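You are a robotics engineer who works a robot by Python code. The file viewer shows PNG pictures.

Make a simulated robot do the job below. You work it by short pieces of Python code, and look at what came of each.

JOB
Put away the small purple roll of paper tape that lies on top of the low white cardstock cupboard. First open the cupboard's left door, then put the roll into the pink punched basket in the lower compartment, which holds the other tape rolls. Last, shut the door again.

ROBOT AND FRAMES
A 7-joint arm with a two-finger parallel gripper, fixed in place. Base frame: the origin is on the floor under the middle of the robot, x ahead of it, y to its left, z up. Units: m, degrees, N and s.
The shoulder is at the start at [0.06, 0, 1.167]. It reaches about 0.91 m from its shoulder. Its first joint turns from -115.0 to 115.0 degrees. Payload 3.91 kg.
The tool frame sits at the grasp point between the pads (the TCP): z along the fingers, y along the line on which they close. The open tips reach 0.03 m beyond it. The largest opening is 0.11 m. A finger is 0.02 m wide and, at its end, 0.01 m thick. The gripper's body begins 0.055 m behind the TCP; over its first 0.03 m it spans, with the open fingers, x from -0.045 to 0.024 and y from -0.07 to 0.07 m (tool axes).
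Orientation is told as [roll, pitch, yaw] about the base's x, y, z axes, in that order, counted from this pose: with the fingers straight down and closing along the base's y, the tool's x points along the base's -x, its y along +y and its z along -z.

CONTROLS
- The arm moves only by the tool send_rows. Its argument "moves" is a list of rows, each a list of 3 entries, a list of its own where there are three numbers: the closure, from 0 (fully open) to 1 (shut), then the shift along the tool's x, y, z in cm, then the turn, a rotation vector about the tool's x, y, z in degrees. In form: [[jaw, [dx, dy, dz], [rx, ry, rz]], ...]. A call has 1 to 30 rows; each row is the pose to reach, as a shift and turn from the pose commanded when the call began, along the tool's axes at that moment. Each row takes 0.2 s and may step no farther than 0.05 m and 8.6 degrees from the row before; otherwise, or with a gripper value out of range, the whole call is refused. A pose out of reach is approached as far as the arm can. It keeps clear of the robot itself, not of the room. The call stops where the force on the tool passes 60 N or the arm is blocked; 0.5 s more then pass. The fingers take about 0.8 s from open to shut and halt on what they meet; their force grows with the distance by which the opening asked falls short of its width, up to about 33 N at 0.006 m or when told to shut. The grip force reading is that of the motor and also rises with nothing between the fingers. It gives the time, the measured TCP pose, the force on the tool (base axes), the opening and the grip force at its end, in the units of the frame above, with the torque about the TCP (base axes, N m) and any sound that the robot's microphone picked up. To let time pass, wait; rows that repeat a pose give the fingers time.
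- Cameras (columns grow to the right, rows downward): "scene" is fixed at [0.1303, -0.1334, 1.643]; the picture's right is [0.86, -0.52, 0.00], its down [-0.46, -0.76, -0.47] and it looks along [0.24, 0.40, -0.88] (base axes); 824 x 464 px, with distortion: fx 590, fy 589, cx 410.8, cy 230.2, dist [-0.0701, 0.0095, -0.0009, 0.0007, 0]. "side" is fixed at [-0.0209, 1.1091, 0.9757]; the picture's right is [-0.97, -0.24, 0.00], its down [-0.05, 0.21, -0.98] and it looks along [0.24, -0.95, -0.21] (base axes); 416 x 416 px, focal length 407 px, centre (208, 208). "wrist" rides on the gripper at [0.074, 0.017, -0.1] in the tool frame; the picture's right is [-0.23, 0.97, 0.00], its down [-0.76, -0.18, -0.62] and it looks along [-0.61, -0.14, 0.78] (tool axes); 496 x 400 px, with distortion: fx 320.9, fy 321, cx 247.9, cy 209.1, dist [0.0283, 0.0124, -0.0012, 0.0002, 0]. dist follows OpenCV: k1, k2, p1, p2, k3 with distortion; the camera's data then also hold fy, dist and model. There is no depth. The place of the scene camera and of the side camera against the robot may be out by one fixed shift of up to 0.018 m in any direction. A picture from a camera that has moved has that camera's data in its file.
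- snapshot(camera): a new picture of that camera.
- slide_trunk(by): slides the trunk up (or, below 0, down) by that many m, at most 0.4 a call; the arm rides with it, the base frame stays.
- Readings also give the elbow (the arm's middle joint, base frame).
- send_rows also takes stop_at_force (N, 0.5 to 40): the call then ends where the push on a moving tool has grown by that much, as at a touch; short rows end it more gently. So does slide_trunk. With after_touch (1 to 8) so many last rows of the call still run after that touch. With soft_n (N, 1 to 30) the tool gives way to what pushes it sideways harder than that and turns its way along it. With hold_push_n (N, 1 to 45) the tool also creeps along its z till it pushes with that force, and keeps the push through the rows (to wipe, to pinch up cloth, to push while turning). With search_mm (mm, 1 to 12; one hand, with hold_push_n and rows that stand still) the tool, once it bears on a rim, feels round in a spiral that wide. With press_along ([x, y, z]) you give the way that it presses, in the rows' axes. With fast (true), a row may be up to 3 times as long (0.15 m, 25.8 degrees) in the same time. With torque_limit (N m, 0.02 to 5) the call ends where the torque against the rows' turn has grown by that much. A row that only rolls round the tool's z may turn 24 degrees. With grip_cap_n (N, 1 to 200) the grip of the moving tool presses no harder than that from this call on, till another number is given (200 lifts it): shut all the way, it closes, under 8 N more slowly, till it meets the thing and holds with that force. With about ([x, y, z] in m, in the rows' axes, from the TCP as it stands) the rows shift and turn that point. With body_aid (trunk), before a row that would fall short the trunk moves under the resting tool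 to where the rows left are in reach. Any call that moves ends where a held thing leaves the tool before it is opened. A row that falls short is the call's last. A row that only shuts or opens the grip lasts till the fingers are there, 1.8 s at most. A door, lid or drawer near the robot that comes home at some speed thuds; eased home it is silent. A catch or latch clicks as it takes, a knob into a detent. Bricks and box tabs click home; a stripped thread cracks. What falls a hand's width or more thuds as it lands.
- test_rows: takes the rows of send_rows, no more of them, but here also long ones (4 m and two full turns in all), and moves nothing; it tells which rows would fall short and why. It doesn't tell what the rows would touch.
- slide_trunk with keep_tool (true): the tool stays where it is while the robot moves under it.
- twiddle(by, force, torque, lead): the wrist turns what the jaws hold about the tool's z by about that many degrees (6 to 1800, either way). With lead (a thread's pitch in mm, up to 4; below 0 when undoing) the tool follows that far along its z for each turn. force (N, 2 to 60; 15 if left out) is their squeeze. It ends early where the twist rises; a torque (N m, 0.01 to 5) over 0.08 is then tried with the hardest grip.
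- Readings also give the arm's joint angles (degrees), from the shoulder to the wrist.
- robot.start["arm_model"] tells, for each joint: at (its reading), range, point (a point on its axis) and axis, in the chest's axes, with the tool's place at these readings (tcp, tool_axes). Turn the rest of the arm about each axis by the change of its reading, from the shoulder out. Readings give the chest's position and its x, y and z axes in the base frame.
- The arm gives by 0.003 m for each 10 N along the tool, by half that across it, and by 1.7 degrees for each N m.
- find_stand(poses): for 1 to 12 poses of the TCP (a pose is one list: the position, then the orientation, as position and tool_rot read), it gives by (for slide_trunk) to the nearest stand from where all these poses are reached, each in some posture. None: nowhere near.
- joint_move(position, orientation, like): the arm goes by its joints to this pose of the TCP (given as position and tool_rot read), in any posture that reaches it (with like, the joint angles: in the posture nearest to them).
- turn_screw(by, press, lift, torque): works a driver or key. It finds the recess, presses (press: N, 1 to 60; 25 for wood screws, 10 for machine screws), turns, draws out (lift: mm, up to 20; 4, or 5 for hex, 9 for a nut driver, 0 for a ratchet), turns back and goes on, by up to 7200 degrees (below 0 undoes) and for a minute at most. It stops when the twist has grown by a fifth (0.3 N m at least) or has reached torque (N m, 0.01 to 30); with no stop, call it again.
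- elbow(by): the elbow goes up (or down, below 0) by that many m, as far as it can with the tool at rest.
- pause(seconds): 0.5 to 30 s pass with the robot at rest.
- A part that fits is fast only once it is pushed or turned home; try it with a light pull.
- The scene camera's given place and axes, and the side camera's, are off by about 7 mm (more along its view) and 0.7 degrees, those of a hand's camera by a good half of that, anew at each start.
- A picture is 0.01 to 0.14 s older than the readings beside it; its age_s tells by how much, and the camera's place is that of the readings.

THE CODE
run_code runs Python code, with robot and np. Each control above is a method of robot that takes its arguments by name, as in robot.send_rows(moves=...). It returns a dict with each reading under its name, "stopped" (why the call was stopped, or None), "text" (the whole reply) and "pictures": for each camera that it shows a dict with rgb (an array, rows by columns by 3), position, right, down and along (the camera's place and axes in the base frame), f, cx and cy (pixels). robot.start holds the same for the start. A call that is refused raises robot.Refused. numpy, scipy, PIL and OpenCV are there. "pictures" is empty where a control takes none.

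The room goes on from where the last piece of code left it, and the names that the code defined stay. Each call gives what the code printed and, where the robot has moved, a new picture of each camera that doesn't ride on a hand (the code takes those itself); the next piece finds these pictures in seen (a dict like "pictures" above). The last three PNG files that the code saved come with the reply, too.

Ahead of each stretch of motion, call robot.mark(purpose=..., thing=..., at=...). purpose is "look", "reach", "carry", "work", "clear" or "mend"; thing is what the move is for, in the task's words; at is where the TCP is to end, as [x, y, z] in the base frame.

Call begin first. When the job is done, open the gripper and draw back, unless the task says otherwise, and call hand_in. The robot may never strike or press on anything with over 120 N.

Request:
begin()

```text
The code runs in /workdir/runs/start0.
time_s: 0.0
position: [0.2141, 0.4196, 1.0684]
tool_rot: [0.0, 0.0, 0.0]
wrist_force: [-0.3, 0.1, -0.3]
torque: [0.02, -0.01, -0.02]
width: 0.1101
finger_force: 0.0
joint angles: [-77.2, 29.0, -9.5, 111.7, 7.1, 39.9, 63.5]
elbow: [0.1141, 0.2136, 1.4877]
trunk travel left (down, up): [-0.752, 0.238]
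chest position: [0.0002, -0.0004, 1.1662]
chest axes: [[1.0, -0.0002, -0.0001], [0.0002, 1.0, -0.0001], [0.0001, 0.0001, 1.0]]
at 0 s; pictures: scene, side
```

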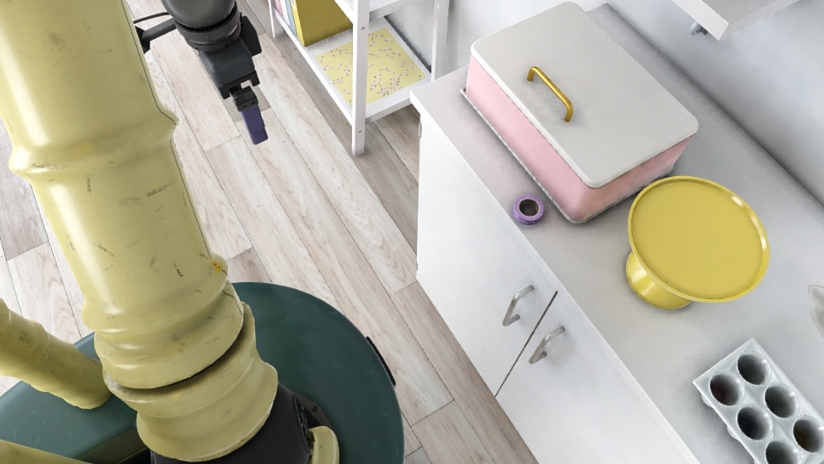

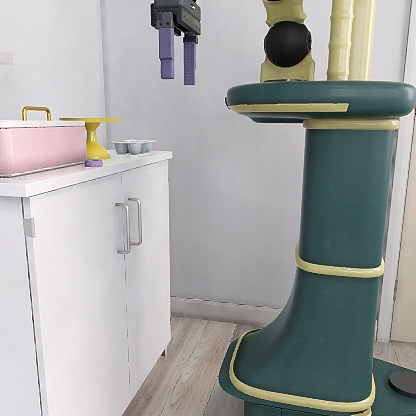

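```python
from PIL import Image
import cv2
print(robot.start.keys())
print(robot.start['arm_model'])
for k,v in robot.start['pictures'].items():
    print(k,{a:b for a,b in v.items() if a!='rgb'})
S=robot.start['pictures']
Image.fromarray(S['scene']['rgb']).resize((1648,928),Image.LANCZOS).save('scene.png')
Image.fromarray(S['side']['rgb']).resize((1248,1248),Image.LANCZOS).save('side.png')
r=robot.snapshot(camera='wrist')
print(r['text'])
W0=r['pictures']['wrist']
print({a:b for a,b in W0.items() if a!='rgb'})
Image.fromarray(W0['rgb']).resize((992,800),Image.LANCZOS).save('wrist.png')
```

```text
dict_keys(['stopped', 'text', 'time_s', 'position', 'tool_rot', 'wrist_force', 'torque', 'width', 'finger_force', 'joint angles', 'elbow', 'trunk travel left (down, up)', 'chest position', 'chest axes', 'pictures', 'arm_model'])
{'at': [-77.18, 28.98, -9.46, 111.67, 7.08, 39.91, 63.46], 'range': [[-112.0, 112.0], [-18.0, 155.0], [-147.0, 147.0], [2.0, 147.0], [-164.0, 164.0], [-115.0, 115.0], [-172.0, 172.0]], 'point': [[0.0599, -0.0001, -0.0998], [0.0599, -0.0002, 0.0002], [0.0724, 0.0549, 0.1022], [0.1148, 0.2135, 0.3222], [0.152, 0.2983, 0.2696], [0.2129, 0.4199, 0.1072], [0.2129, 0.4199, 0.0372]], 'axis': [[0.0001, 0.0001, -1.0], [-0.9751, 0.2218, -0.0001], [0.1074, 0.4722, 0.8749], [-0.9299, 0.3591, -0.0797], [0.2873, 0.5738, -0.767], [-0.8945, 0.4471, -0.0006], [0.0006, -0.0001, -1.0]], 'slides': [False, False, False, False, False, False, False], 'tcp': [0.213, 0.4198, -0.0978], 'tool_axes': [[-1.0, 0.0003, -0.0006], [0.0003, 1.0, -0.0001], [0.0006, -0.0001, -1.0]]}
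scene {'position': array([ 0.1303, -0.1334,  1.643 ]), 'right': array([ 0.8562, -0.5167,  0.    ]), 'down': array([-0.4565, -0.7564, -0.4684]), 'along': array([ 0.242 ,  0.401 , -0.8835]), 'f': 590.0, 'cx': 410.8, 'cy': 230.2, 'fy': 589.0, 'dist': array([-0.0701,  0.0095, -0.0009,  0.0007,  0.    ]), 'model': 'radial', 'age_s': 0.046}
wrist {'position': array([0.139 , 0.4379, 1.1675]), 'right': array([ 0.2276,  0.9737, -0.0016]), 'down': array([ 0.7605, -0.1768,  0.6248]), 'along': array([ 0.6082, -0.1435, -0.7807]), 'f': 320.9, 'cx': 247.9, 'cy': 209.1, 'fy': 321.0, 'dist': array([ 0.0283,  0.0124, -0.0012,  0.0002,  0.    ]), 'model': 'radial', 'age_s': 0.026}
side {'position': array([-0.0209,  1.1091,  0.9757]), 'right': array([-0.9697, -0.2443,  0.    ]), 'down': array([-0.0523,  0.2076, -0.9768]), 'along': array([ 0.2387, -0.9472, -0.2141]), 'f': 406.8, 'cx': 208.0, 'cy': 208.0, 'age_s': 0.022}
taken
{'position': array([0.139 , 0.4379, 1.1675]), 'right': array([ 0.2276,  0.9737, -0.0016]), 'down': array([ 0.7605, -0.1768,  0.6248]), 'along': array([ 0.6082, -0.1435, -0.7807]), 'f': 320.9, 'cx': 247.9, 'cy': 209.1, 'fy': 321.0, 'dist': array([ 0.0283,  0.0124, -0.0012,  0.0002,  0.    ]), 'model': 'radial', 'age_s': 0.026}
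at 0 s; pictures: scene.png, side.png, wrist.png
```

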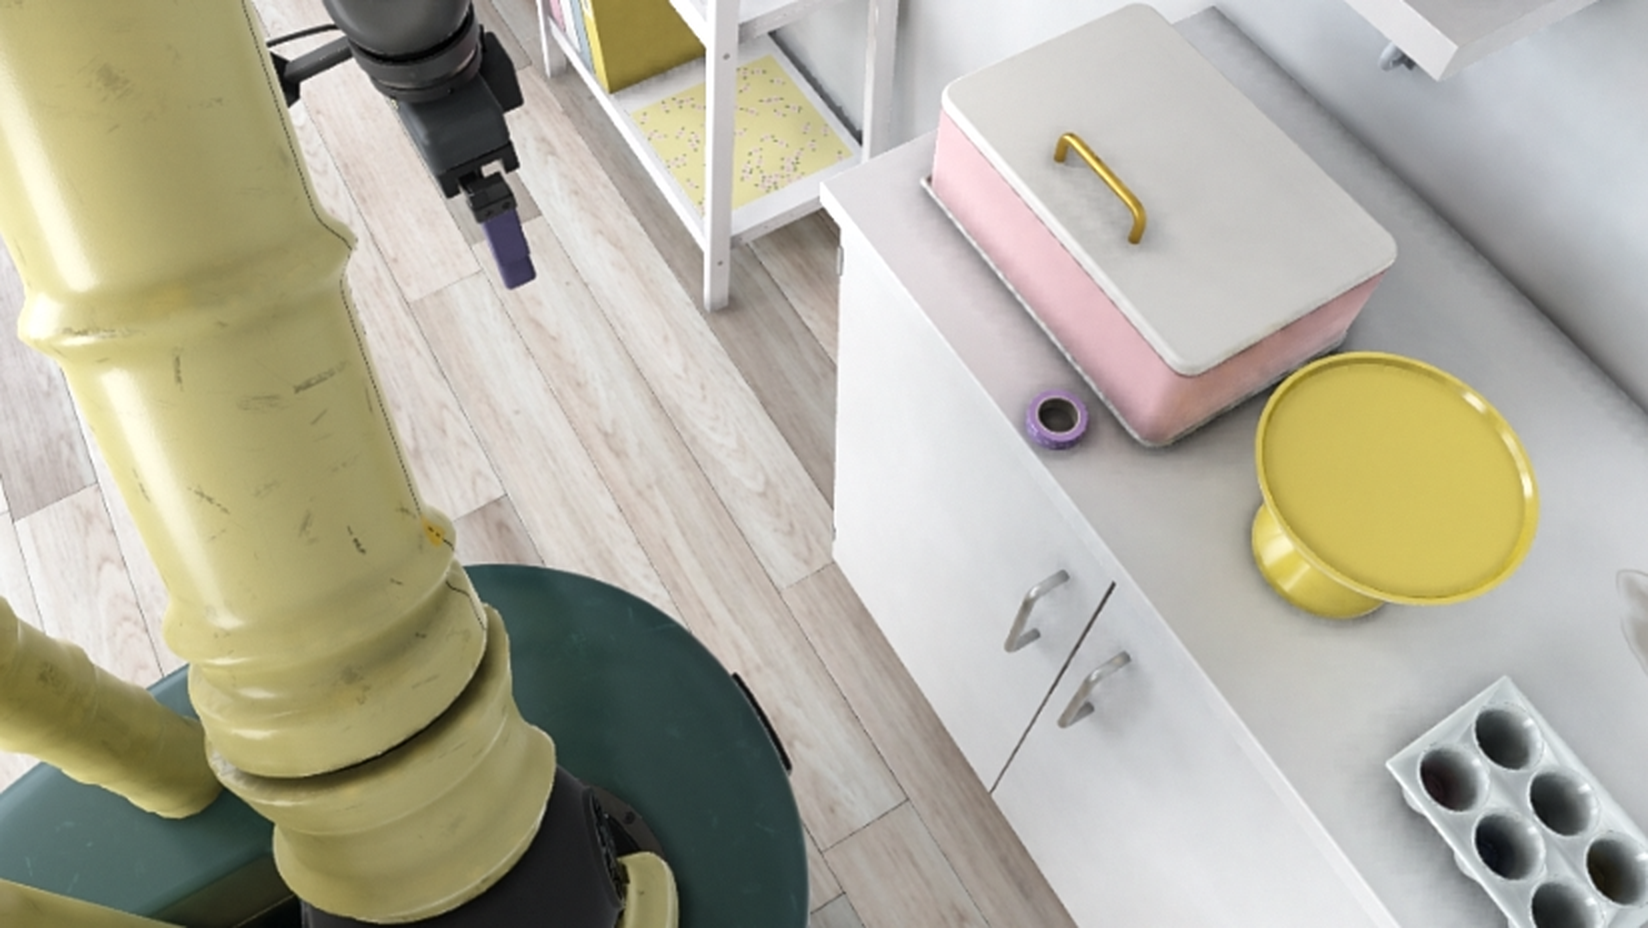

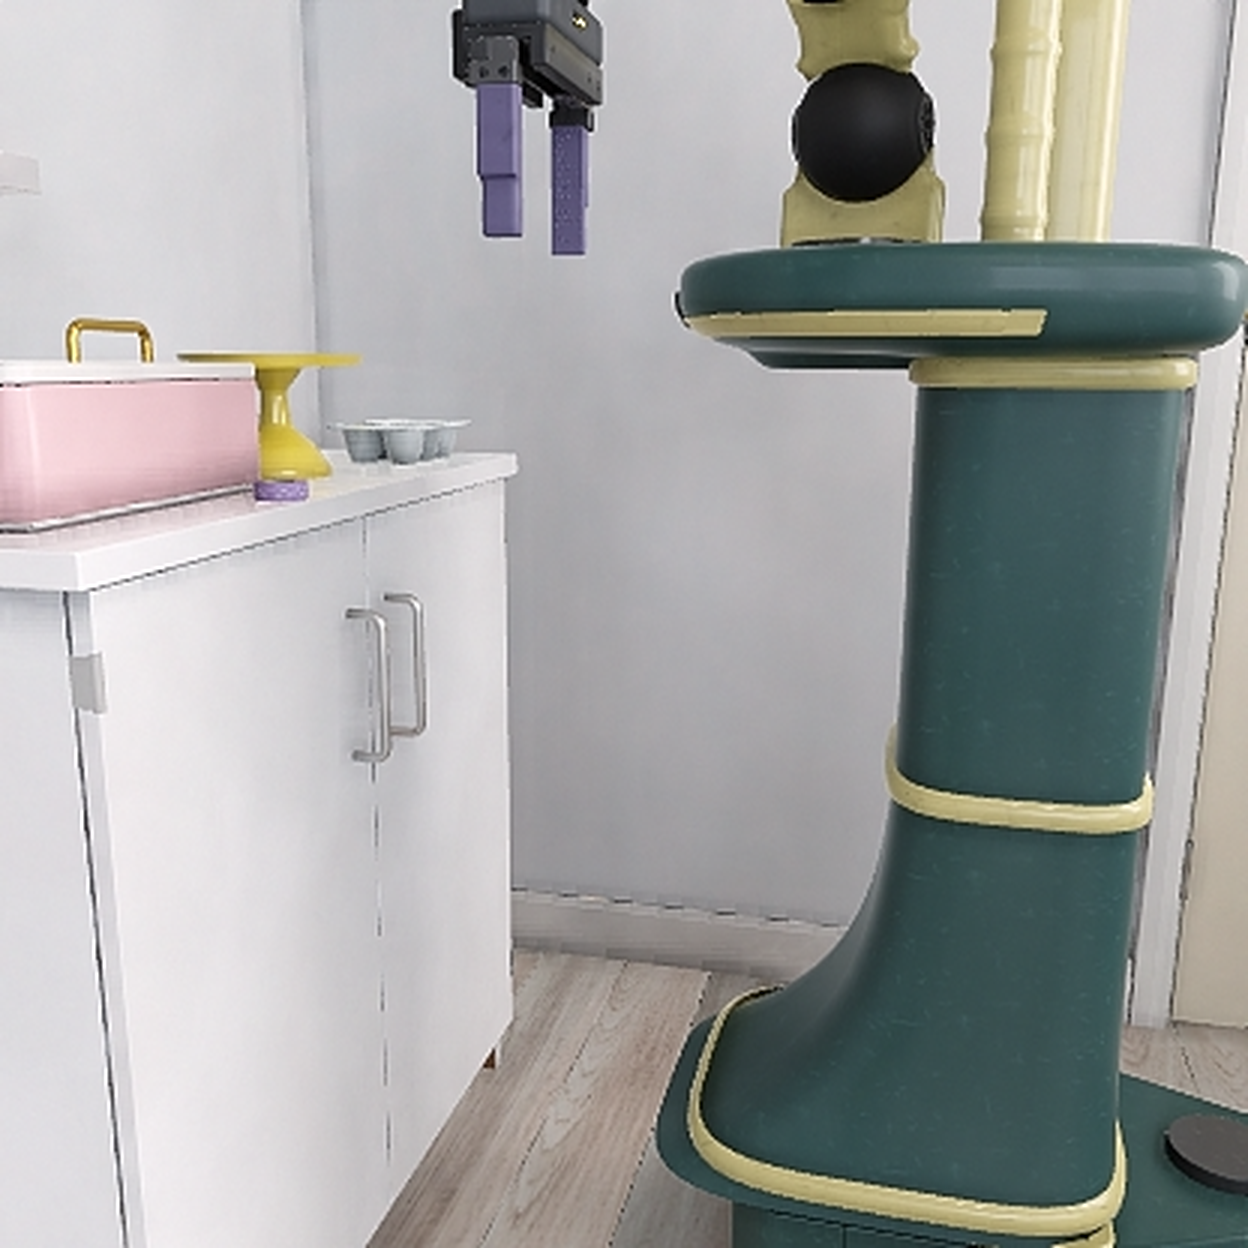

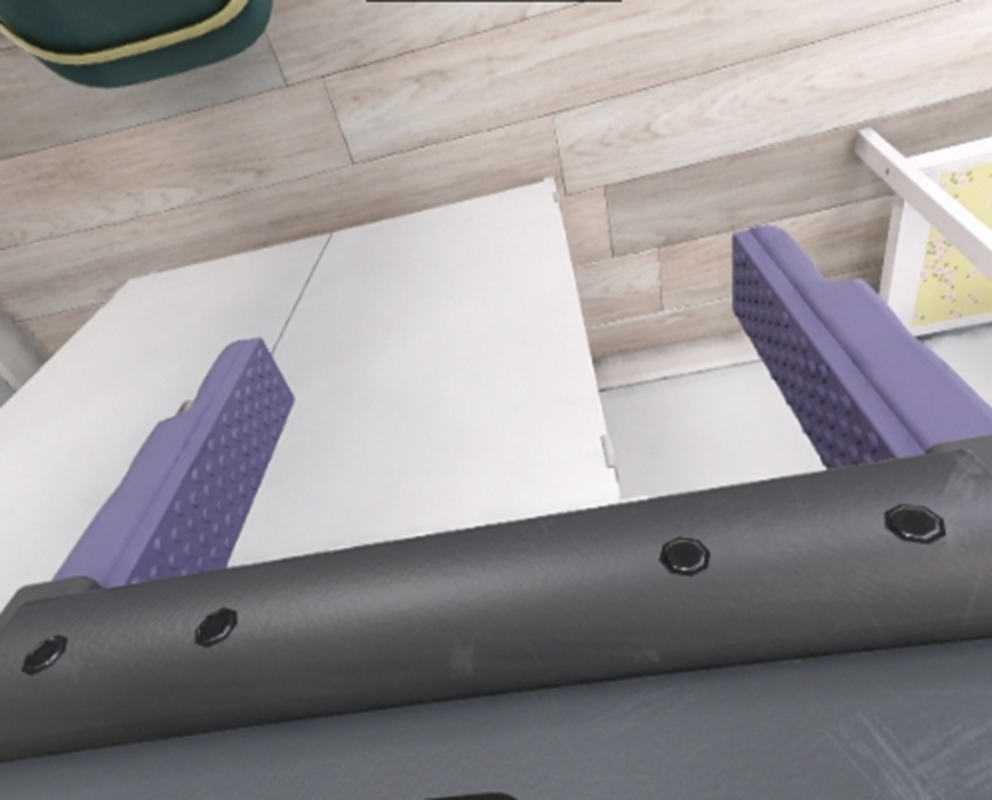

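```python
from scipy.spatial.transform import Rotation as Rot
np.set_printoptions(precision=4,suppress=True,linewidth=150)
def Kd(c):
    K=np.array([[c['f'],0,c['cx']],[0,c.get('fy',c['f']),c['cy']],[0,0,1.]])
    return K,np.array(c.get('dist',np.zeros(5)),float)
def ray(c,u,v):
    K,d=Kd(c)
    p=cv2.undistortPoints(np.array([[[u,v]]],float),K,d)[0,0]
    w=p[0]*np.array(c['right'])+p[1]*np.array(c['down'])+np.array(c['along'])
    return np.array(c['position'],float),w/np.linalg.norm(w)
def proj(c,P):
    K,d=Kd(c)
    P=np.atleast_2d(np.array(P,float))-c['position']
    Q=np.stack([P@c['right'],P@c['down'],P@c['along']],1)
    return cv2.projectPoints(Q,np.zeros(3),np.zeros(3),K,d)[0][:,0]
def tri(*obs):
    A=np.zeros((3,3));b=np.zeros(3);R=[]
    for c,u,v in obs:
        o,w=ray(c,u,v);M=np.eye(3)-np.outer(w,w);A+=M;b+=M@o;R.append((o,M))
    P=np.linalg.solve(A,b)
    return P,[round(float(np.linalg.norm(M@(P-o))),4) for o,M in R]
def onplane(c,u,v,ax,val):
    o,w=ray(c,u,v);return o+w*(val-o[ax])/w[ax]
def crop(c,x0,y0,x1,y1,s,name,grid=10,pts=None):
    im=np.array(Image.fromarray(c['rgb'][y0:y1,x0:x1]).resize(((x1-x0)*s,(y1-y0)*s),Image.BICUBIC))
    if grid:
        for x in range((x0//grid+1)*grid,x1,grid):
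            X=int((x-x0+.5)*s);cv2.line(im,(X,0),(X,8),(255,0,0),1);cv2.putText(im,str(x),(X-12,20),0,.4,(255,0,0),1)
        for y in range((y0//grid+1)*grid,y1,grid):
            Y=int((y-y0+.5)*s);cv2.line(im,(0,Y),(8,Y),(255,0,0),1);cv2.putText(im,str(y),(10,Y+4),0,.4,(255,0,0),1)
    if pts is not None:
        for u,v in pts:
            cv2.circle(im,(int((u-x0+.5)*s),int((v-y0+.5)*s)),2,(255,0,0),-1)
    Image.fromarray(im).save(name)
sc,sd=S['scene'],S['side']
def s2(u,v): return (sc,u/2-.5,v/2-.5)
def d3(u,v): return (sd,u/3-.5,v/3-.5)
def w2(u,v): return (W0,u/2-.5,v/2-.5)
print('top corner left',tri(s2(821,183),d3(78,556)))
print('L handle top foot',tri(s2(1064,575),d3(349,613)))
print('L handle bot foot',tri(s2(1036,633),d3(355,757)))
print('R handle top foot',tri(s2(1125,657),d3(387,597)))
print('R handle bot foot',tri(s2(1090,708),d3(391,731)))
print('roll top',tri(s2(1057,414),d3(282,483)))
print('gap top',tri(s2(1113,583),d3(363,519)))
print('gap bottom',tri(s2(992,791),d3(388,1205),w2(333,233)))
print('hinge up',tri(s2(840,260),d3(98,682),w2(609,450)))
print('bottom left',tri(s2(834,556),w2(552,180)))
crop(sc,480,170,600,380,6,'a.png')
crop(sd,70,140,160,270,9,'b.png')
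```

```text
top corner left (array([0.4902, 0.4634, 0.8535]), [0.0033, 0.0033])
L handle top foot (array([0.4992, 0.0847, 0.7399]), [0.0057, 0.0057])
L handle bot foot (array([0.4995, 0.0848, 0.5984]), [0.0064, 0.0064])
R handle top foot (array([0.4992, 0.0015, 0.7395]), [0.0058, 0.0058])
R handle bot foot (array([0.5   , 0.0006, 0.5989]), [0.0072, 0.0072])
roll top (array([0.519 , 0.1624, 0.8693]), [0.0031, 0.0031])
gap top (array([0.4979, 0.0423, 0.8215]), [0.0093, 0.0093])
gap bottom (array([0.5086, 0.0465, 0.0741]), [0.0128, 0.005, 0.0085])
hinge up (array([0.4999, 0.4443, 0.7665]), [0.0077, 0.0033, 0.0046])
bottom left (array([0.5031, 0.441 , 0.0746]), [0.0093, 0.0093])
at 0 s; pictures: a.png, b.png
```

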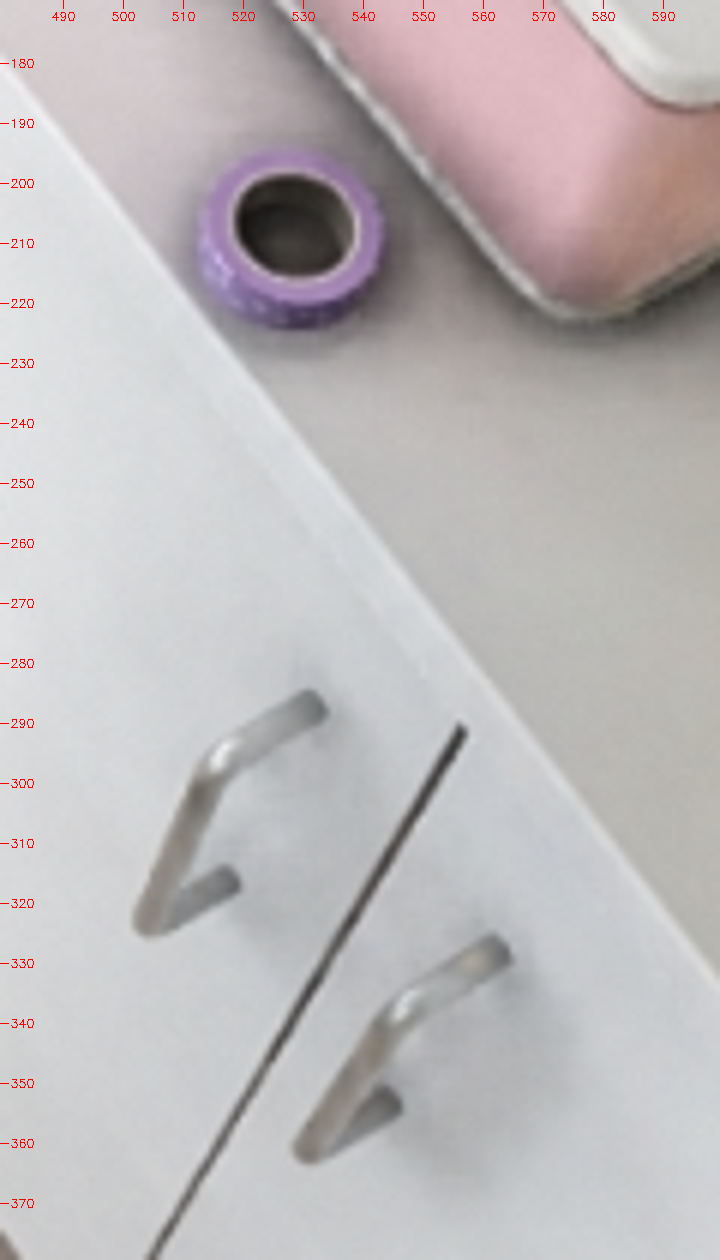

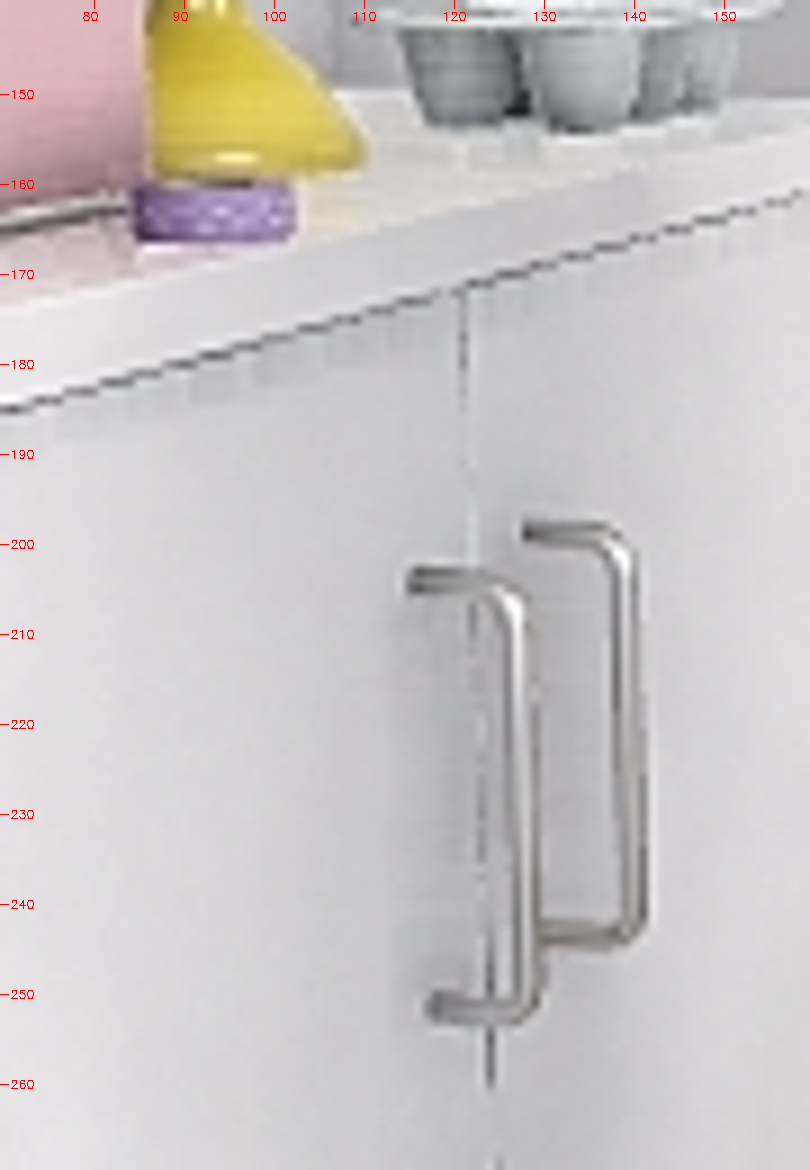

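```python
p0=np.array(robot.start['position'])
tips=[p0+[sx*.01,sy*w,-.03] for sy in(-1,1) for w in (.055,.065) for sx in(-1,1)]
crop(sc,220,90,290,160,12,'a.png',pts=proj(sc,tips))
crop(sd,145,20,215,95,12,'b.png',pts=proj(sd,tips))
crop(W0,0,0,496,400,2,'c.png',grid=50,pts=proj(W0,tips))
print(proj(sc,tips),proj(sd,tips),proj(W0,tips))
# base outline
for z in (0.15,0.2,0.25,0.3):
    print(z,[onplane(*d3(u,v),2,z)[:2] for u,v in[(657,1135),(680,1180),(735,1203),(700,1022)]])
    print('   w',[onplane(*w2(u,v),2,z)[:2] for u,v in[(100,87),(180,72),(240,52),(268,20),(272,0),(50,68)]])
for z in (1.0,1.03,1.06):
    print(z,[onplane(*s2(u,v),2,z)[:2] for u,v in[(470,564),(560,570),(660,610),(740,680),(790,780),(808,900),(150,690),(0,795)]])
print([onplane(*d3(u,v),1,0.0) for u,v in[(676,305),(720,250),(765,366)]])
```

```text
[[259.4879 131.1607]
 [273.634  124.673 ]
 [262.6654 136.5148]
 [276.8746 129.9593]
 [226.9645  76.2026]
 [240.434   70.395 ]
 [224.215   71.5434]
 [237.6247  65.7919]] [[188.1907  83.816 ]
 [177.8009  84.0391]
 [189.7557  84.2555]
 [179.4856  84.473 ]
 [167.9252  78.1254]
 [156.0096  78.4265]
 [165.7514  77.515 ]
 [153.6748  77.8251]] [[127.5062 170.1532]
 [145.6773 203.1704]
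 [107.8328 174.1952]
 [127.3821 206.6642]
 [369.3811 118.909 ]
 [369.0854 159.8775]
 [394.618  113.3903]
 [392.1275 155.344 ]]
0.15 [array([ 0.2338, -0.0418]), array([0.1945, 0.025 ]), array([0.1341, 0.0459]), array([ 0.2316, -0.2809])]
   w [array([ 0.2195, -0.1591]), array([ 0.2258, -0.0397]), array([0.2213, 0.0535]), array([0.1956, 0.1079]), array([0.1765, 0.1232]), array([ 0.1851, -0.211 ])]
0.2 [array([0.2184, 0.0279]), array([0.1815, 0.0907]), array([0.1247, 0.1103]), array([ 0.2163, -0.1967])]
   w [array([ 0.2155, -0.1298]), array([ 0.2215, -0.0162]), array([0.2172, 0.0724]), array([0.1928, 0.1241]), array([0.1747, 0.1386]), array([ 0.1829, -0.1791])]
0.25 [array([0.203 , 0.0976]), array([0.1684, 0.1563]), array([0.1153, 0.1746]), array([ 0.201 , -0.1126])]
   w [array([ 0.2116, -0.1005]), array([0.2172, 0.0072]), array([0.2132, 0.0913]), array([0.19  , 0.1404]), array([0.1728, 0.1541]), array([ 0.1806, -0.1472])]
0.3 [array([0.1875, 0.1673]), array([0.1554, 0.222 ]), array([0.1059, 0.239 ]), array([ 0.1857, -0.0284])]
   w [array([ 0.2076, -0.0711]), array([0.213 , 0.0307]), array([0.2092, 0.1102]), array([0.1872, 0.1566]), array([0.171 , 0.1696]), array([ 0.1783, -0.1153])]
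1.0 [array([0.0914, 0.2074]), array([0.136 , 0.1763]), array([0.1752, 0.1235]), array([0.1945, 0.063 ]), array([ 0.1901, -0.0001]), array([ 0.1663, -0.0589]), array([-0.1006,  0.2303]), array([-0.1943,  0.2145])]
1.03 [array([0.0932, 0.1915]), array([0.1358, 0.1619]), array([0.1731, 0.1115]), array([0.1915, 0.0538]), array([ 0.1873, -0.0063]), array([ 0.1647, -0.0624]), array([-0.0898,  0.2133]), array([-0.1792,  0.1983])]
1.06 [array([0.0951, 0.1756]), array([0.1355, 0.1474]), array([0.171 , 0.0995]), array([0.1885, 0.0446]), array([ 0.1845, -0.0125]), array([ 0.163 , -0.0658]), array([-0.079 ,  0.1964]), array([-0.164 ,  0.1821])]
[array([0.2118, 0.    , 1.0222]), array([0.1726, 0.    , 1.0688]), array([0.1303, 0.    , 0.9687])]
at 0 s; pictures: a.png, b.png, c.png
```

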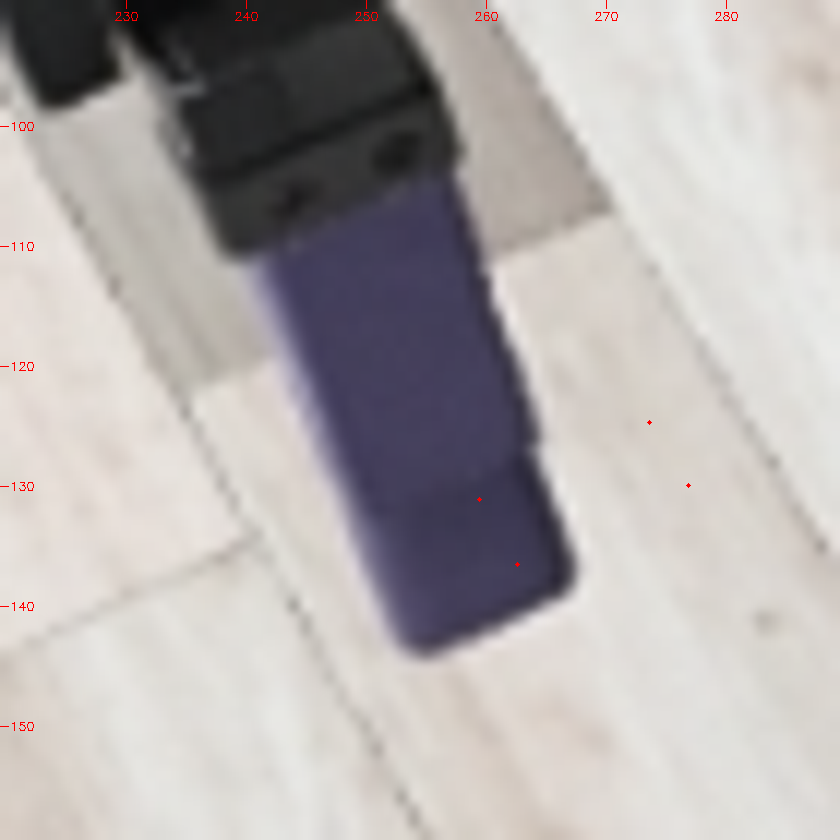

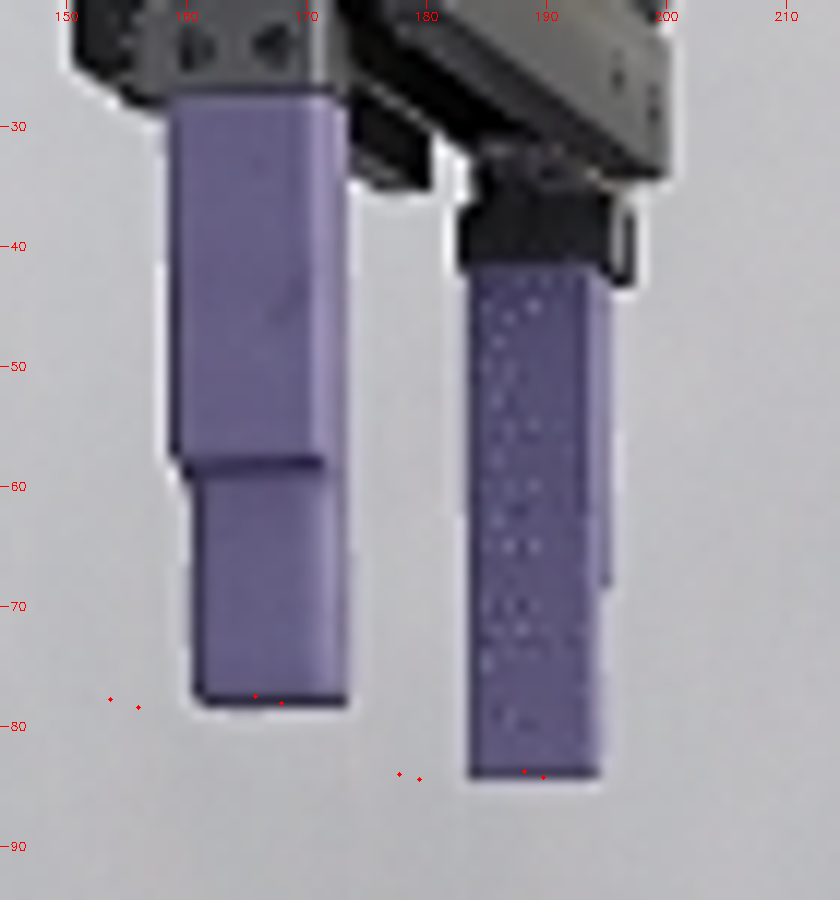

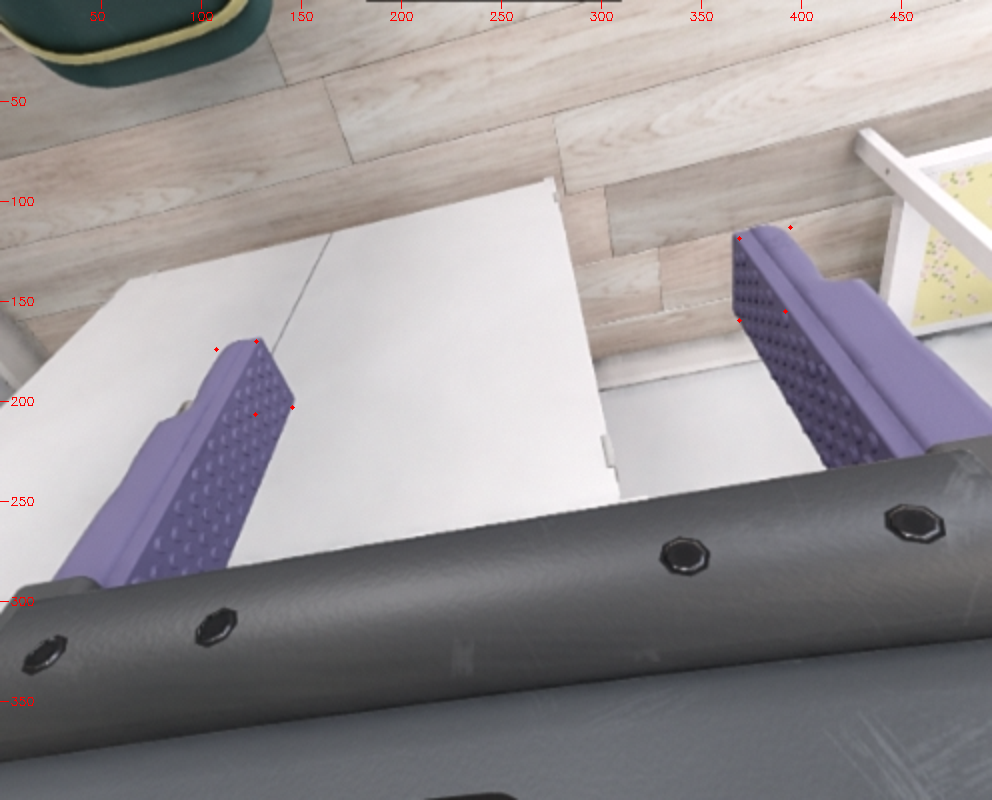

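```python
from scipy.optimize import least_squares
AM=robot.start['arm_model']
q0=np.array(AM['at']);PT=np.array(AM['point']);AX=np.array(AM['axis']);RG=np.array(AM['range'])
R0=np.diag([-1.,1,-1])
def rpy2R(o): return Rot.from_euler('xyz',o,degrees=True).as_matrix()@R0
def R2rpy(R): return Rot.from_matrix(R@R0).as_euler('xyz',degrees=True)
def fk(q,cz=1.1662):
    R=np.eye(3);t=np.zeros(3);pts=[]
    for i in range(7):
        pts.append(R@PT[i]+t)
        Ri=Rot.from_rotvec(AX[i]/np.linalg.norm(AX[i])*np.radians(q[i]-q0[i])).as_matrix()
        t=t+R@(PT[i]-Ri@PT[i]);R=R@Ri
    c=np.array([0,0,cz])
    return R@np.array(AM['tcp'])+t+c,R@np.array(AM['tool_axes']).T,np.array(pts)+c
def ik(p,R,qi,cz=1.1662,w=2e-3):
    def f(q):
        a,b,_=fk(q,cz)
        return np.r_[(a-p)*10,Rot.from_matrix(b@R.T).as_rotvec()*3,w*np.radians(q-qi)*10]
    s=least_squares(f,np.clip(qi,RG[:,0]+.01,RG[:,1]-.01),bounds=(RG[:,0],RG[:,1]))
    return s.x,np.linalg.norm(s.fun[:3])/10,np.degrees(np.linalg.norm(s.fun[3:6])/3)
def rows_from(poses,pc,Rc):
    return [[float(j),(Rc.T@(np.array(p)-pc)*100).tolist(),Rot.from_matrix(Rc.T@R).as_rotvec(degrees=True).tolist()] for j,p,R in poses]
H=np.array([.512,.445]);h0=np.array([.474,.085])
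def doorpose(th,dl,pit,z,H=H,h0=h0,back=.004):
    c,s=np.cos(np.radians(-th)),np.sin(np.radians(-th))
    xy=H+np.array([[c,-s],[s,c]])@(h0-H)
    yaw=-th+dl
    xy=xy-back*np.array([np.cos(np.radians(yaw)),np.sin(np.radians(yaw))])
    return np.r_[xy,z],rpy2R([0,pit,yaw])
pc=p0.copy();Rc=rpy2R([0,0,0])
for pit,dmax in((-40,0),(-40,20),(-30,0),(-45,25)):
    print('pit',pit,dmax)
    pg,Rg=doorpose(0,0,pit,.70)
    q=q0.copy();poses=[]
    for s in np.linspace(0,1,9)[1:]:
        p=p0+(pg-p0)*s;R=rpy2R([0,pit*s,0]);q,e,a=ik(p,R,q);poses.append((0.5,p,R))
    print(q.round(0))
    for th in range(10,100,10):
        p,R=doorpose(th,dmax*th/90,pit,.70);q,e,a=ik(p,R,q);poses.append((0.5,p,R))
        print(th,q.round(0),round(e,4),round(a,1),fk(q)[2][[3,5]].round(2).tolist())
    print(robot.test_rows(moves=rows_from(poses,pc,Rc))['text'])
crop(sd,10,175,60,250,12,'a.png')
crop(W0,260,80,330,260,6,'b.png')
crop(sc,400,80,450,150,12,'c.png')
```

```text
pit -40 0
[-50.  95. -29. 119.   5. -58.  55.]
10 [-57.  94. -22. 125.  20. -55.  57.] 0.0 0.0 [[0.28, 0.31, 1.1], [0.28, 0.12, 0.86]]
20 [-64.  92. -14. 126.  35. -48.  59.] 0.0 0.0 [[0.24, 0.34, 1.12], [0.23, 0.17, 0.86]]
30 [-72.  89.  -9. 124.  54. -39.  56.] 0.0 0.0 [[0.19, 0.37, 1.13], [0.18, 0.22, 0.86]]
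40 [-74.  86.  -1. 119.  81. -35.  40.] 0.0 0.0 [[0.17, 0.37, 1.16], [0.15, 0.28, 0.86]]
50 [-70.  85.  10. 110. 103. -44.  26.] 0.0 0.0 [[0.19, 0.37, 1.16], [0.12, 0.35, 0.86]]
60 [-67.  87.  18.  98. 117. -53.  18.] 0.0 0.0 [[0.2, 0.36, 1.15], [0.11, 0.42, 0.86]]
70 [-67.  90.  24.  82. 127. -63.  13.] 0.0 0.0 [[0.2, 0.36, 1.13], [0.11, 0.49, 0.86]]
80 [-68.  95.  29.  63. 135. -74.   9.] 0.0 0.0 [[0.19, 0.36, 1.1], [0.13, 0.55, 0.86]]
90 [-74. 106.  33.  28. 140. -92.   2.] 0.0001 0.0 [[0.14, 0.36, 1.03], [0.15, 0.62, 0.86]]
would fall short: row 17 (row 17: the arm would meet the robot's body; short by 0.011 m and 2.0 degrees; the last pose is in reach with the trunk moved by -0.15 m; with body_aid the robot looks for a place from which the rows are in reach)
pit -40 20
[-50.  95. -29. 119.   5. -58.  55.]
10 [-56.  95. -22. 125.  18. -57.  57.] 0.0 0.0 [[0.28, 0.31, 1.1], [0.28, 0.12, 0.86]]
20 [-64.  93. -14. 128.  32. -52.  58.] 0.0 0.0 [[0.24, 0.34, 1.11], [0.22, 0.16, 0.86]]
30 [-71.  90.  -8. 126.  49. -45.  57.] 0.0 0.0 [[0.19, 0.37, 1.13], [0.17, 0.21, 0.86]]
40 [-77.  87.  -2. 121.  71. -38.  46.] 0.0 0.0 [[0.15, 0.38, 1.15], [0.14, 0.26, 0.86]]
50 [-75.  85.   7. 113.  93. -42.  29.] 0.0 0.0 [[0.16, 0.38, 1.16], [0.11, 0.33, 0.86]]
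60 [-72.  86.  15. 102. 109. -51.  18.] 0.0 0.0 [[0.17, 0.37, 1.16], [0.09, 0.4, 0.86]]
70 [-71.  88.  22.  87. 119. -61.  10.] 0.0 0.0 [[0.17, 0.37, 1.14], [0.08, 0.47, 0.86]]
80 [-72.  93.  26.  68. 127. -71.   3.] 0.0 0.0 [[0.16, 0.37, 1.11], [0.09, 0.54, 0.86]]
90 [-76. 102.  30.  38. 132. -86.  -6.] 0.0 0.0 [[0.13, 0.37, 1.05], [0.11, 0.61, 0.86]]
every row is in reach
pit -30 0
[-40.  87. -24. 118.  -5. -48.  48.]
10 [-47.  88. -19. 125.   9. -49.  52.] 0.0 0.0 [[0.33, 0.28, 1.15], [0.31, 0.12, 0.88]]
20 [-54.  88. -12. 128.  23. -46.  57.] 0.0 0.0 [[0.29, 0.31, 1.15], [0.25, 0.16, 0.88]]
30 [-63.  86.  -7. 127.  39. -39.  60.] 0.0 0.0 [[0.24, 0.34, 1.16], [0.21, 0.21, 0.88]]
40 [-72.  84.  -4. 123.  59. -28.  58.] 0.0 0.0 [[0.18, 0.37, 1.17], [0.17, 0.26, 0.88]]
50 [-70.  82.   6. 115.  90. -31.  36.] 0.0 0.0 [[0.19, 0.37, 1.18], [0.14, 0.32, 0.88]]
60 [-65.  83.  17. 105. 108. -41.  25.] 0.0 0.0 [[0.21, 0.36, 1.18], [0.13, 0.39, 0.88]]
70 [-64.  86.  24.  91. 120. -51.  19.] 0.0 0.0 [[0.22, 0.36, 1.16], [0.12, 0.46, 0.88]]
80 [-65.  90.  29.  75. 129. -61.  16.] 0.0 0.0 [[0.21, 0.36, 1.13], [0.13, 0.52, 0.88]]
90 [-67.  97.  33.  52. 136. -73.  12.] 0.0 0.0 [[0.19, 0.36, 1.09], [0.15, 0.59, 0.88]]
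every row is in reach
pit -45 25
[-55.  99. -30. 119.  11. -61.  58.]
10 [-61.  98. -23. 125.  24. -59.  59.] 0.0 0.0 [[0.26, 0.33, 1.08], [0.26, 0.12, 0.84]]
20 [-68.  96. -15. 127.  38. -54.  59.] 0.0 0.0 [[0.21, 0.35, 1.09], [0.21, 0.16, 0.84]]
30 [-75.  93.  -8. 125.  55. -47.  55.] 0.0 0.0 [[0.16, 0.37, 1.11], [0.16, 0.21, 0.84]]
40 [-79.  89.  -1. 120.  76. -43.  42.] 0.0 0.0 [[0.14, 0.38, 1.14], [0.12, 0.27, 0.84]]
50 [-77.  87.   8. 111.  96. -48.  27.] 0.0 0.0 [[0.14, 0.38, 1.15], [0.09, 0.33, 0.84]]
60 [-75.  87.  15.  99. 110. -56.  16.] 0.0 0.0 [[0.15, 0.38, 1.15], [0.07, 0.4, 0.84]]
70 [-74.  90.  21.  84. 119. -66.   8.] 0.0 0.0 [[0.15, 0.38, 1.13], [0.07, 0.47, 0.84]]
80 [-75.  95.  25.  64. 126. -77.  -0.] 0.0 0.0 [[0.14, 0.38, 1.1], [0.07, 0.55, 0.84]]
90 [-81. 106.  29.  28. 131. -93. -13.] 0.0001 0.0 [[0.1, 0.36, 1.02], [0.09, 0.62, 0.85]]
would fall short: row 17 (row 17: the arm would meet the robot's body; short by 0.011 m and 1.0 degrees; the last pose is in reach with the trunk moved by -0.15 m; with body_aid the robot looks for a place from which the rows are in reach)
at 0 s; pictures: scene, side, a.png, b.png, c.png
```

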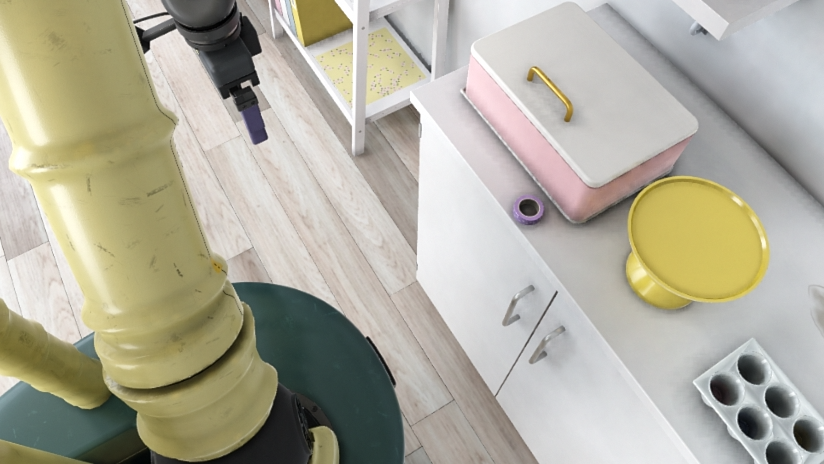

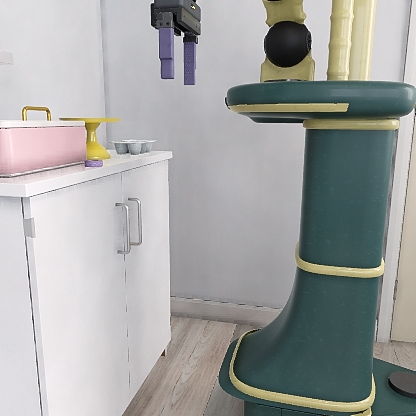

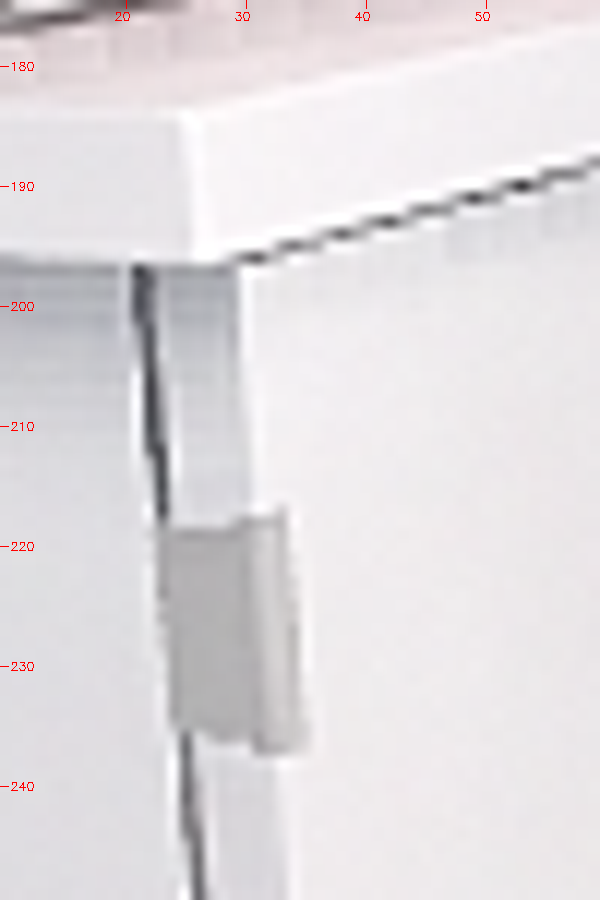

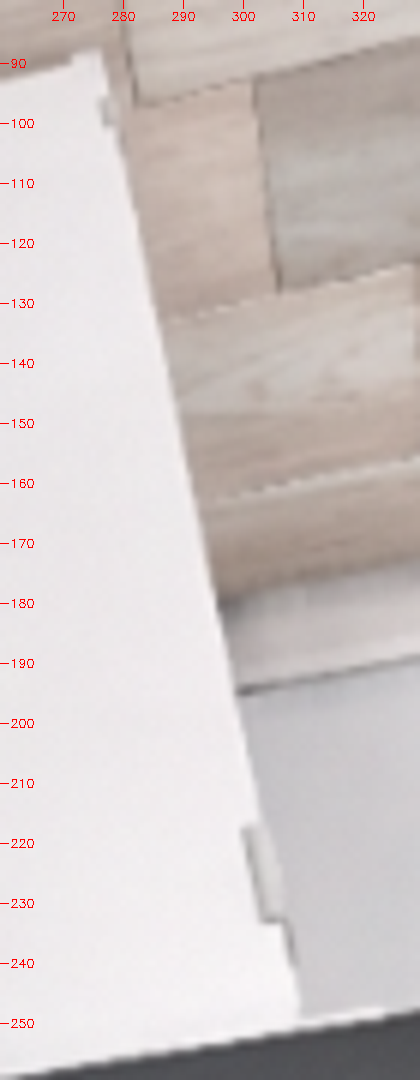

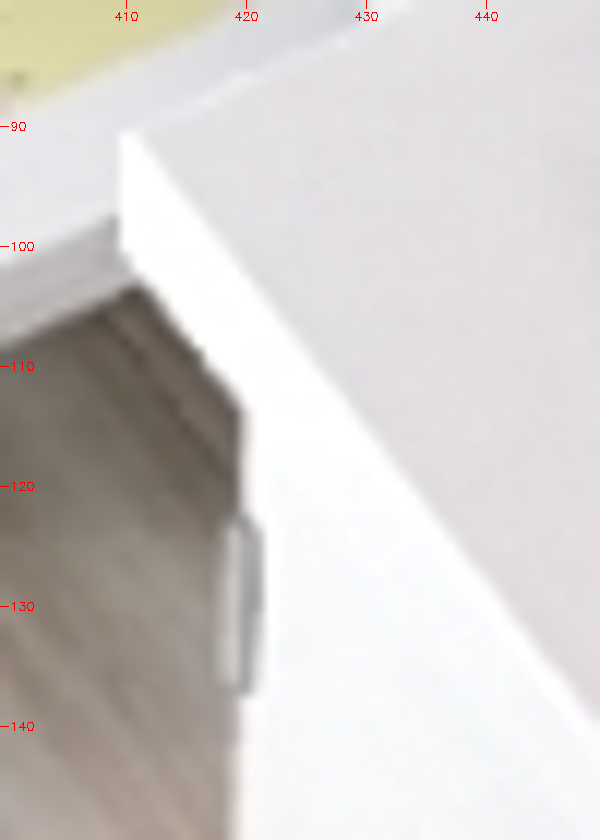

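```python
from scipy.spatial.transform import Slerp, RotationSpline
from scipy.interpolate import CubicSpline, PchipInterpolator
LOG=[]
def ease(n,a=.25):
    # trapezoid speed profile, n steps, returns s in (0,1]
    t=(np.arange(n)+.5)/n
    v=np.minimum(1,np.minimum(t,1-t)/a)
    return np.cumsum(v)/v.sum()
def line(p1,R1,j1,vmax=.04,wmax=7.,n=None,j0=None):
    j0=jc if j0 is None else j0
    L=np.linalg.norm(p1-pc);A=np.degrees(Rot.from_matrix(Rc.T@R1).magnitude())
    n=n or max(2,int(np.ceil(max(L/vmax,A/wmax)/.75)))
    sl=Slerp([0,1],Rot.from_matrix([Rc,R1]))
    return [(j0+(j1-j0)*s,pc+(p1-pc)*s,sl(min(s,1)).as_matrix()) for s in ease(n)]
def go(poses,**kw):
    global pc,Rc,jc,last
    r=robot.send_rows(moves=rows_from([(min(1,max(0,j)),p,R) for j,p,R in poses],pc,Rc),**kw)
    last=r;LOG.append(r)
    jc,pn,Rn=poses[-1]
    if r['stopped'] or 'soft_n' in kw or np.linalg.norm(np.array(r['position'])-pn)>.006:
        pc=np.array(r['position']);Rc=rpy2R(r['tool_rot'])
    else: pc=np.array(pn);Rc=Rn
    print(r['text']);return r
def wshot(name='w.png'):
    c=robot.snapshot(camera='wrist')['pictures']['wrist'];crop(c,0,0,496,400,2,name,grid=50);return c
jc=0.
ppre=np.array([.425,.085,.735]);Rpre=rpy2R([0,-35,0])
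P=line(ppre,Rpre,.55)
t=robot.test_rows(moves=rows_from(P,pc,Rc))['text'];print(len(P),t)
if 'every row' in t:
    robot.mark(purpose='reach',thing="handle of the cupboard's left door",at=[.470,.085,.70])
    go(P);W1=wshot()
```

```text
18 every row is in reach
time_s: 4.1
position: [0.4249, 0.0856, 0.7357]
tool_rot: [0.2, -34.7, 0.1]
wrist_force: [-0.6, 1.2, 0.8]
torque: [-0.02, 0.0, 0.01]
width: 0.05
finger_force: 0.1
joint angles: [-51.0, 89.2, -27.6, 130.0, 0.5, -60.5, 55.5]
elbow: [0.3184, 0.29, 1.1378]
joints allow a turn about the tool's z of: [240.0, -50.0]
trunk travel left (down, up): [-0.752, 0.238]
chest position: [0.0004, -0.0005, 1.1659]
chest axes: [[1.0, -0.0002, -0.0002], [0.0002, 1.0, -0.0001], [0.0002, 0.0001, 1.0]]
at 4 s; pictures: scene, side, w.png
```

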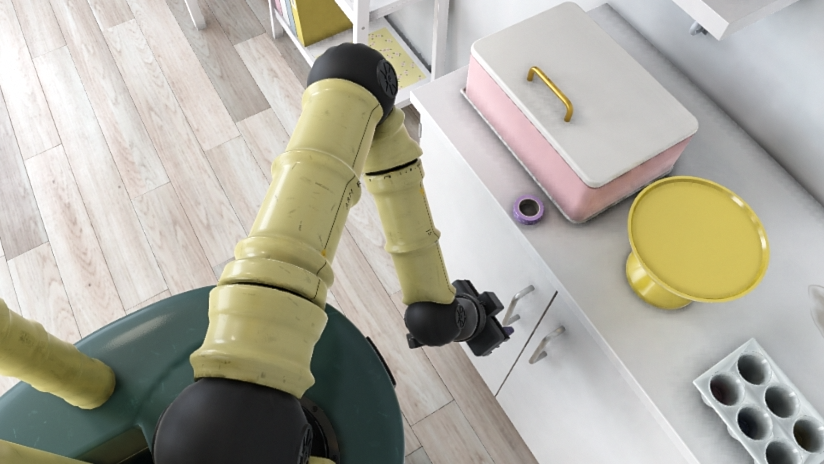

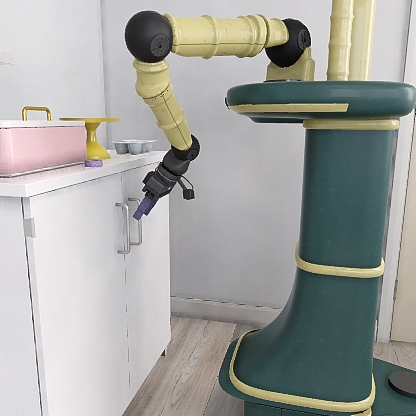

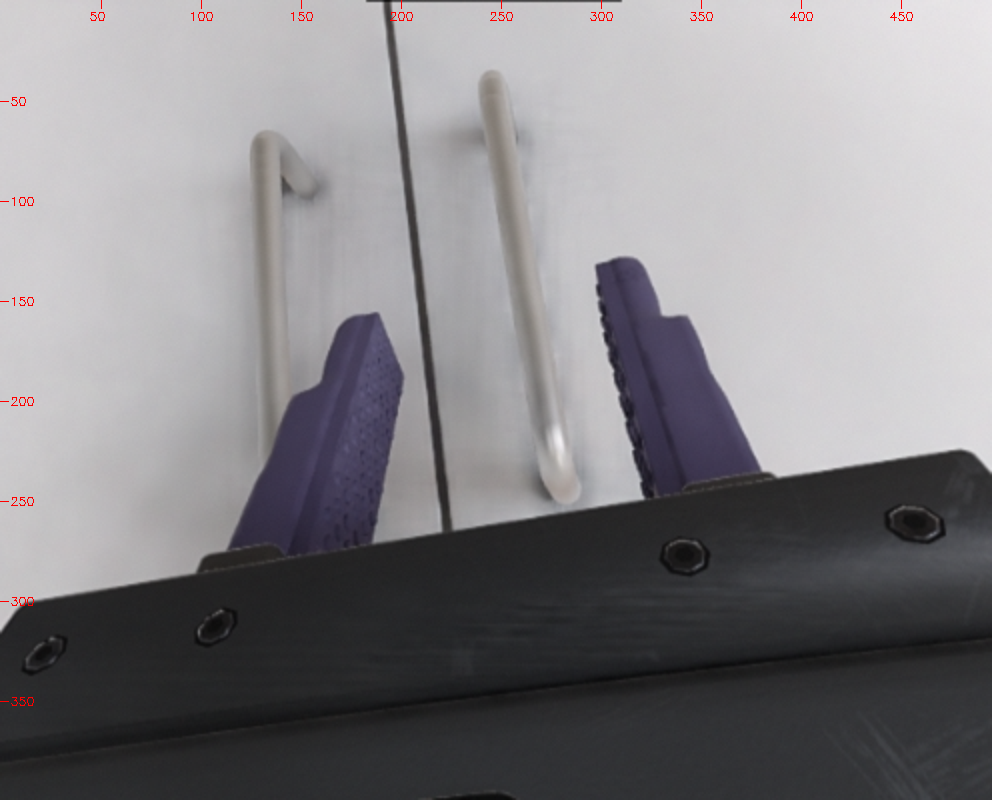

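```python
sc1,sd1=seen['scene'],seen['side'];r1=last
def toolpts(r,L):
    return np.array(r['position'])+np.array(L)@rpy2R(r['tool_rot']).T
tl=[[sx*.01,sy*.025,.03] for sy in(-1,1) for sx in(-1,1)]
print(proj(sd1,toolpts(r1,tl)),proj(sc1,toolpts(r1,tl)),proj(W1,toolpts(r1,tl)))
crop(sd1,105,180,175,265,12,'a.png',pts=proj(sd1,toolpts(r1,tl)))
crop(sc1,480,275,575,370,10,'b.png',pts=proj(sc1,toolpts(r1,tl)))
crop(W1,110,20,330,270,4,'c.png',grid=20,pts=proj(W1,toolpts(r1,tl)))
```

```text
[[137.6368 211.7677]
 [143.1449 215.974 ]
 [130.243  215.6727]
 [135.9762 220.0636]] [[515.6599 315.1293]
 [506.5787 322.3129]
 [498.2992 291.2004]
 [489.4911 298.3955]] [[204.7862 192.8072]
 [191.1387 158.0758]
 [305.8513 173.14  ]
 [300.4439 134.8537]]
at 4 s; pictures: a.png, b.png, c.png
```

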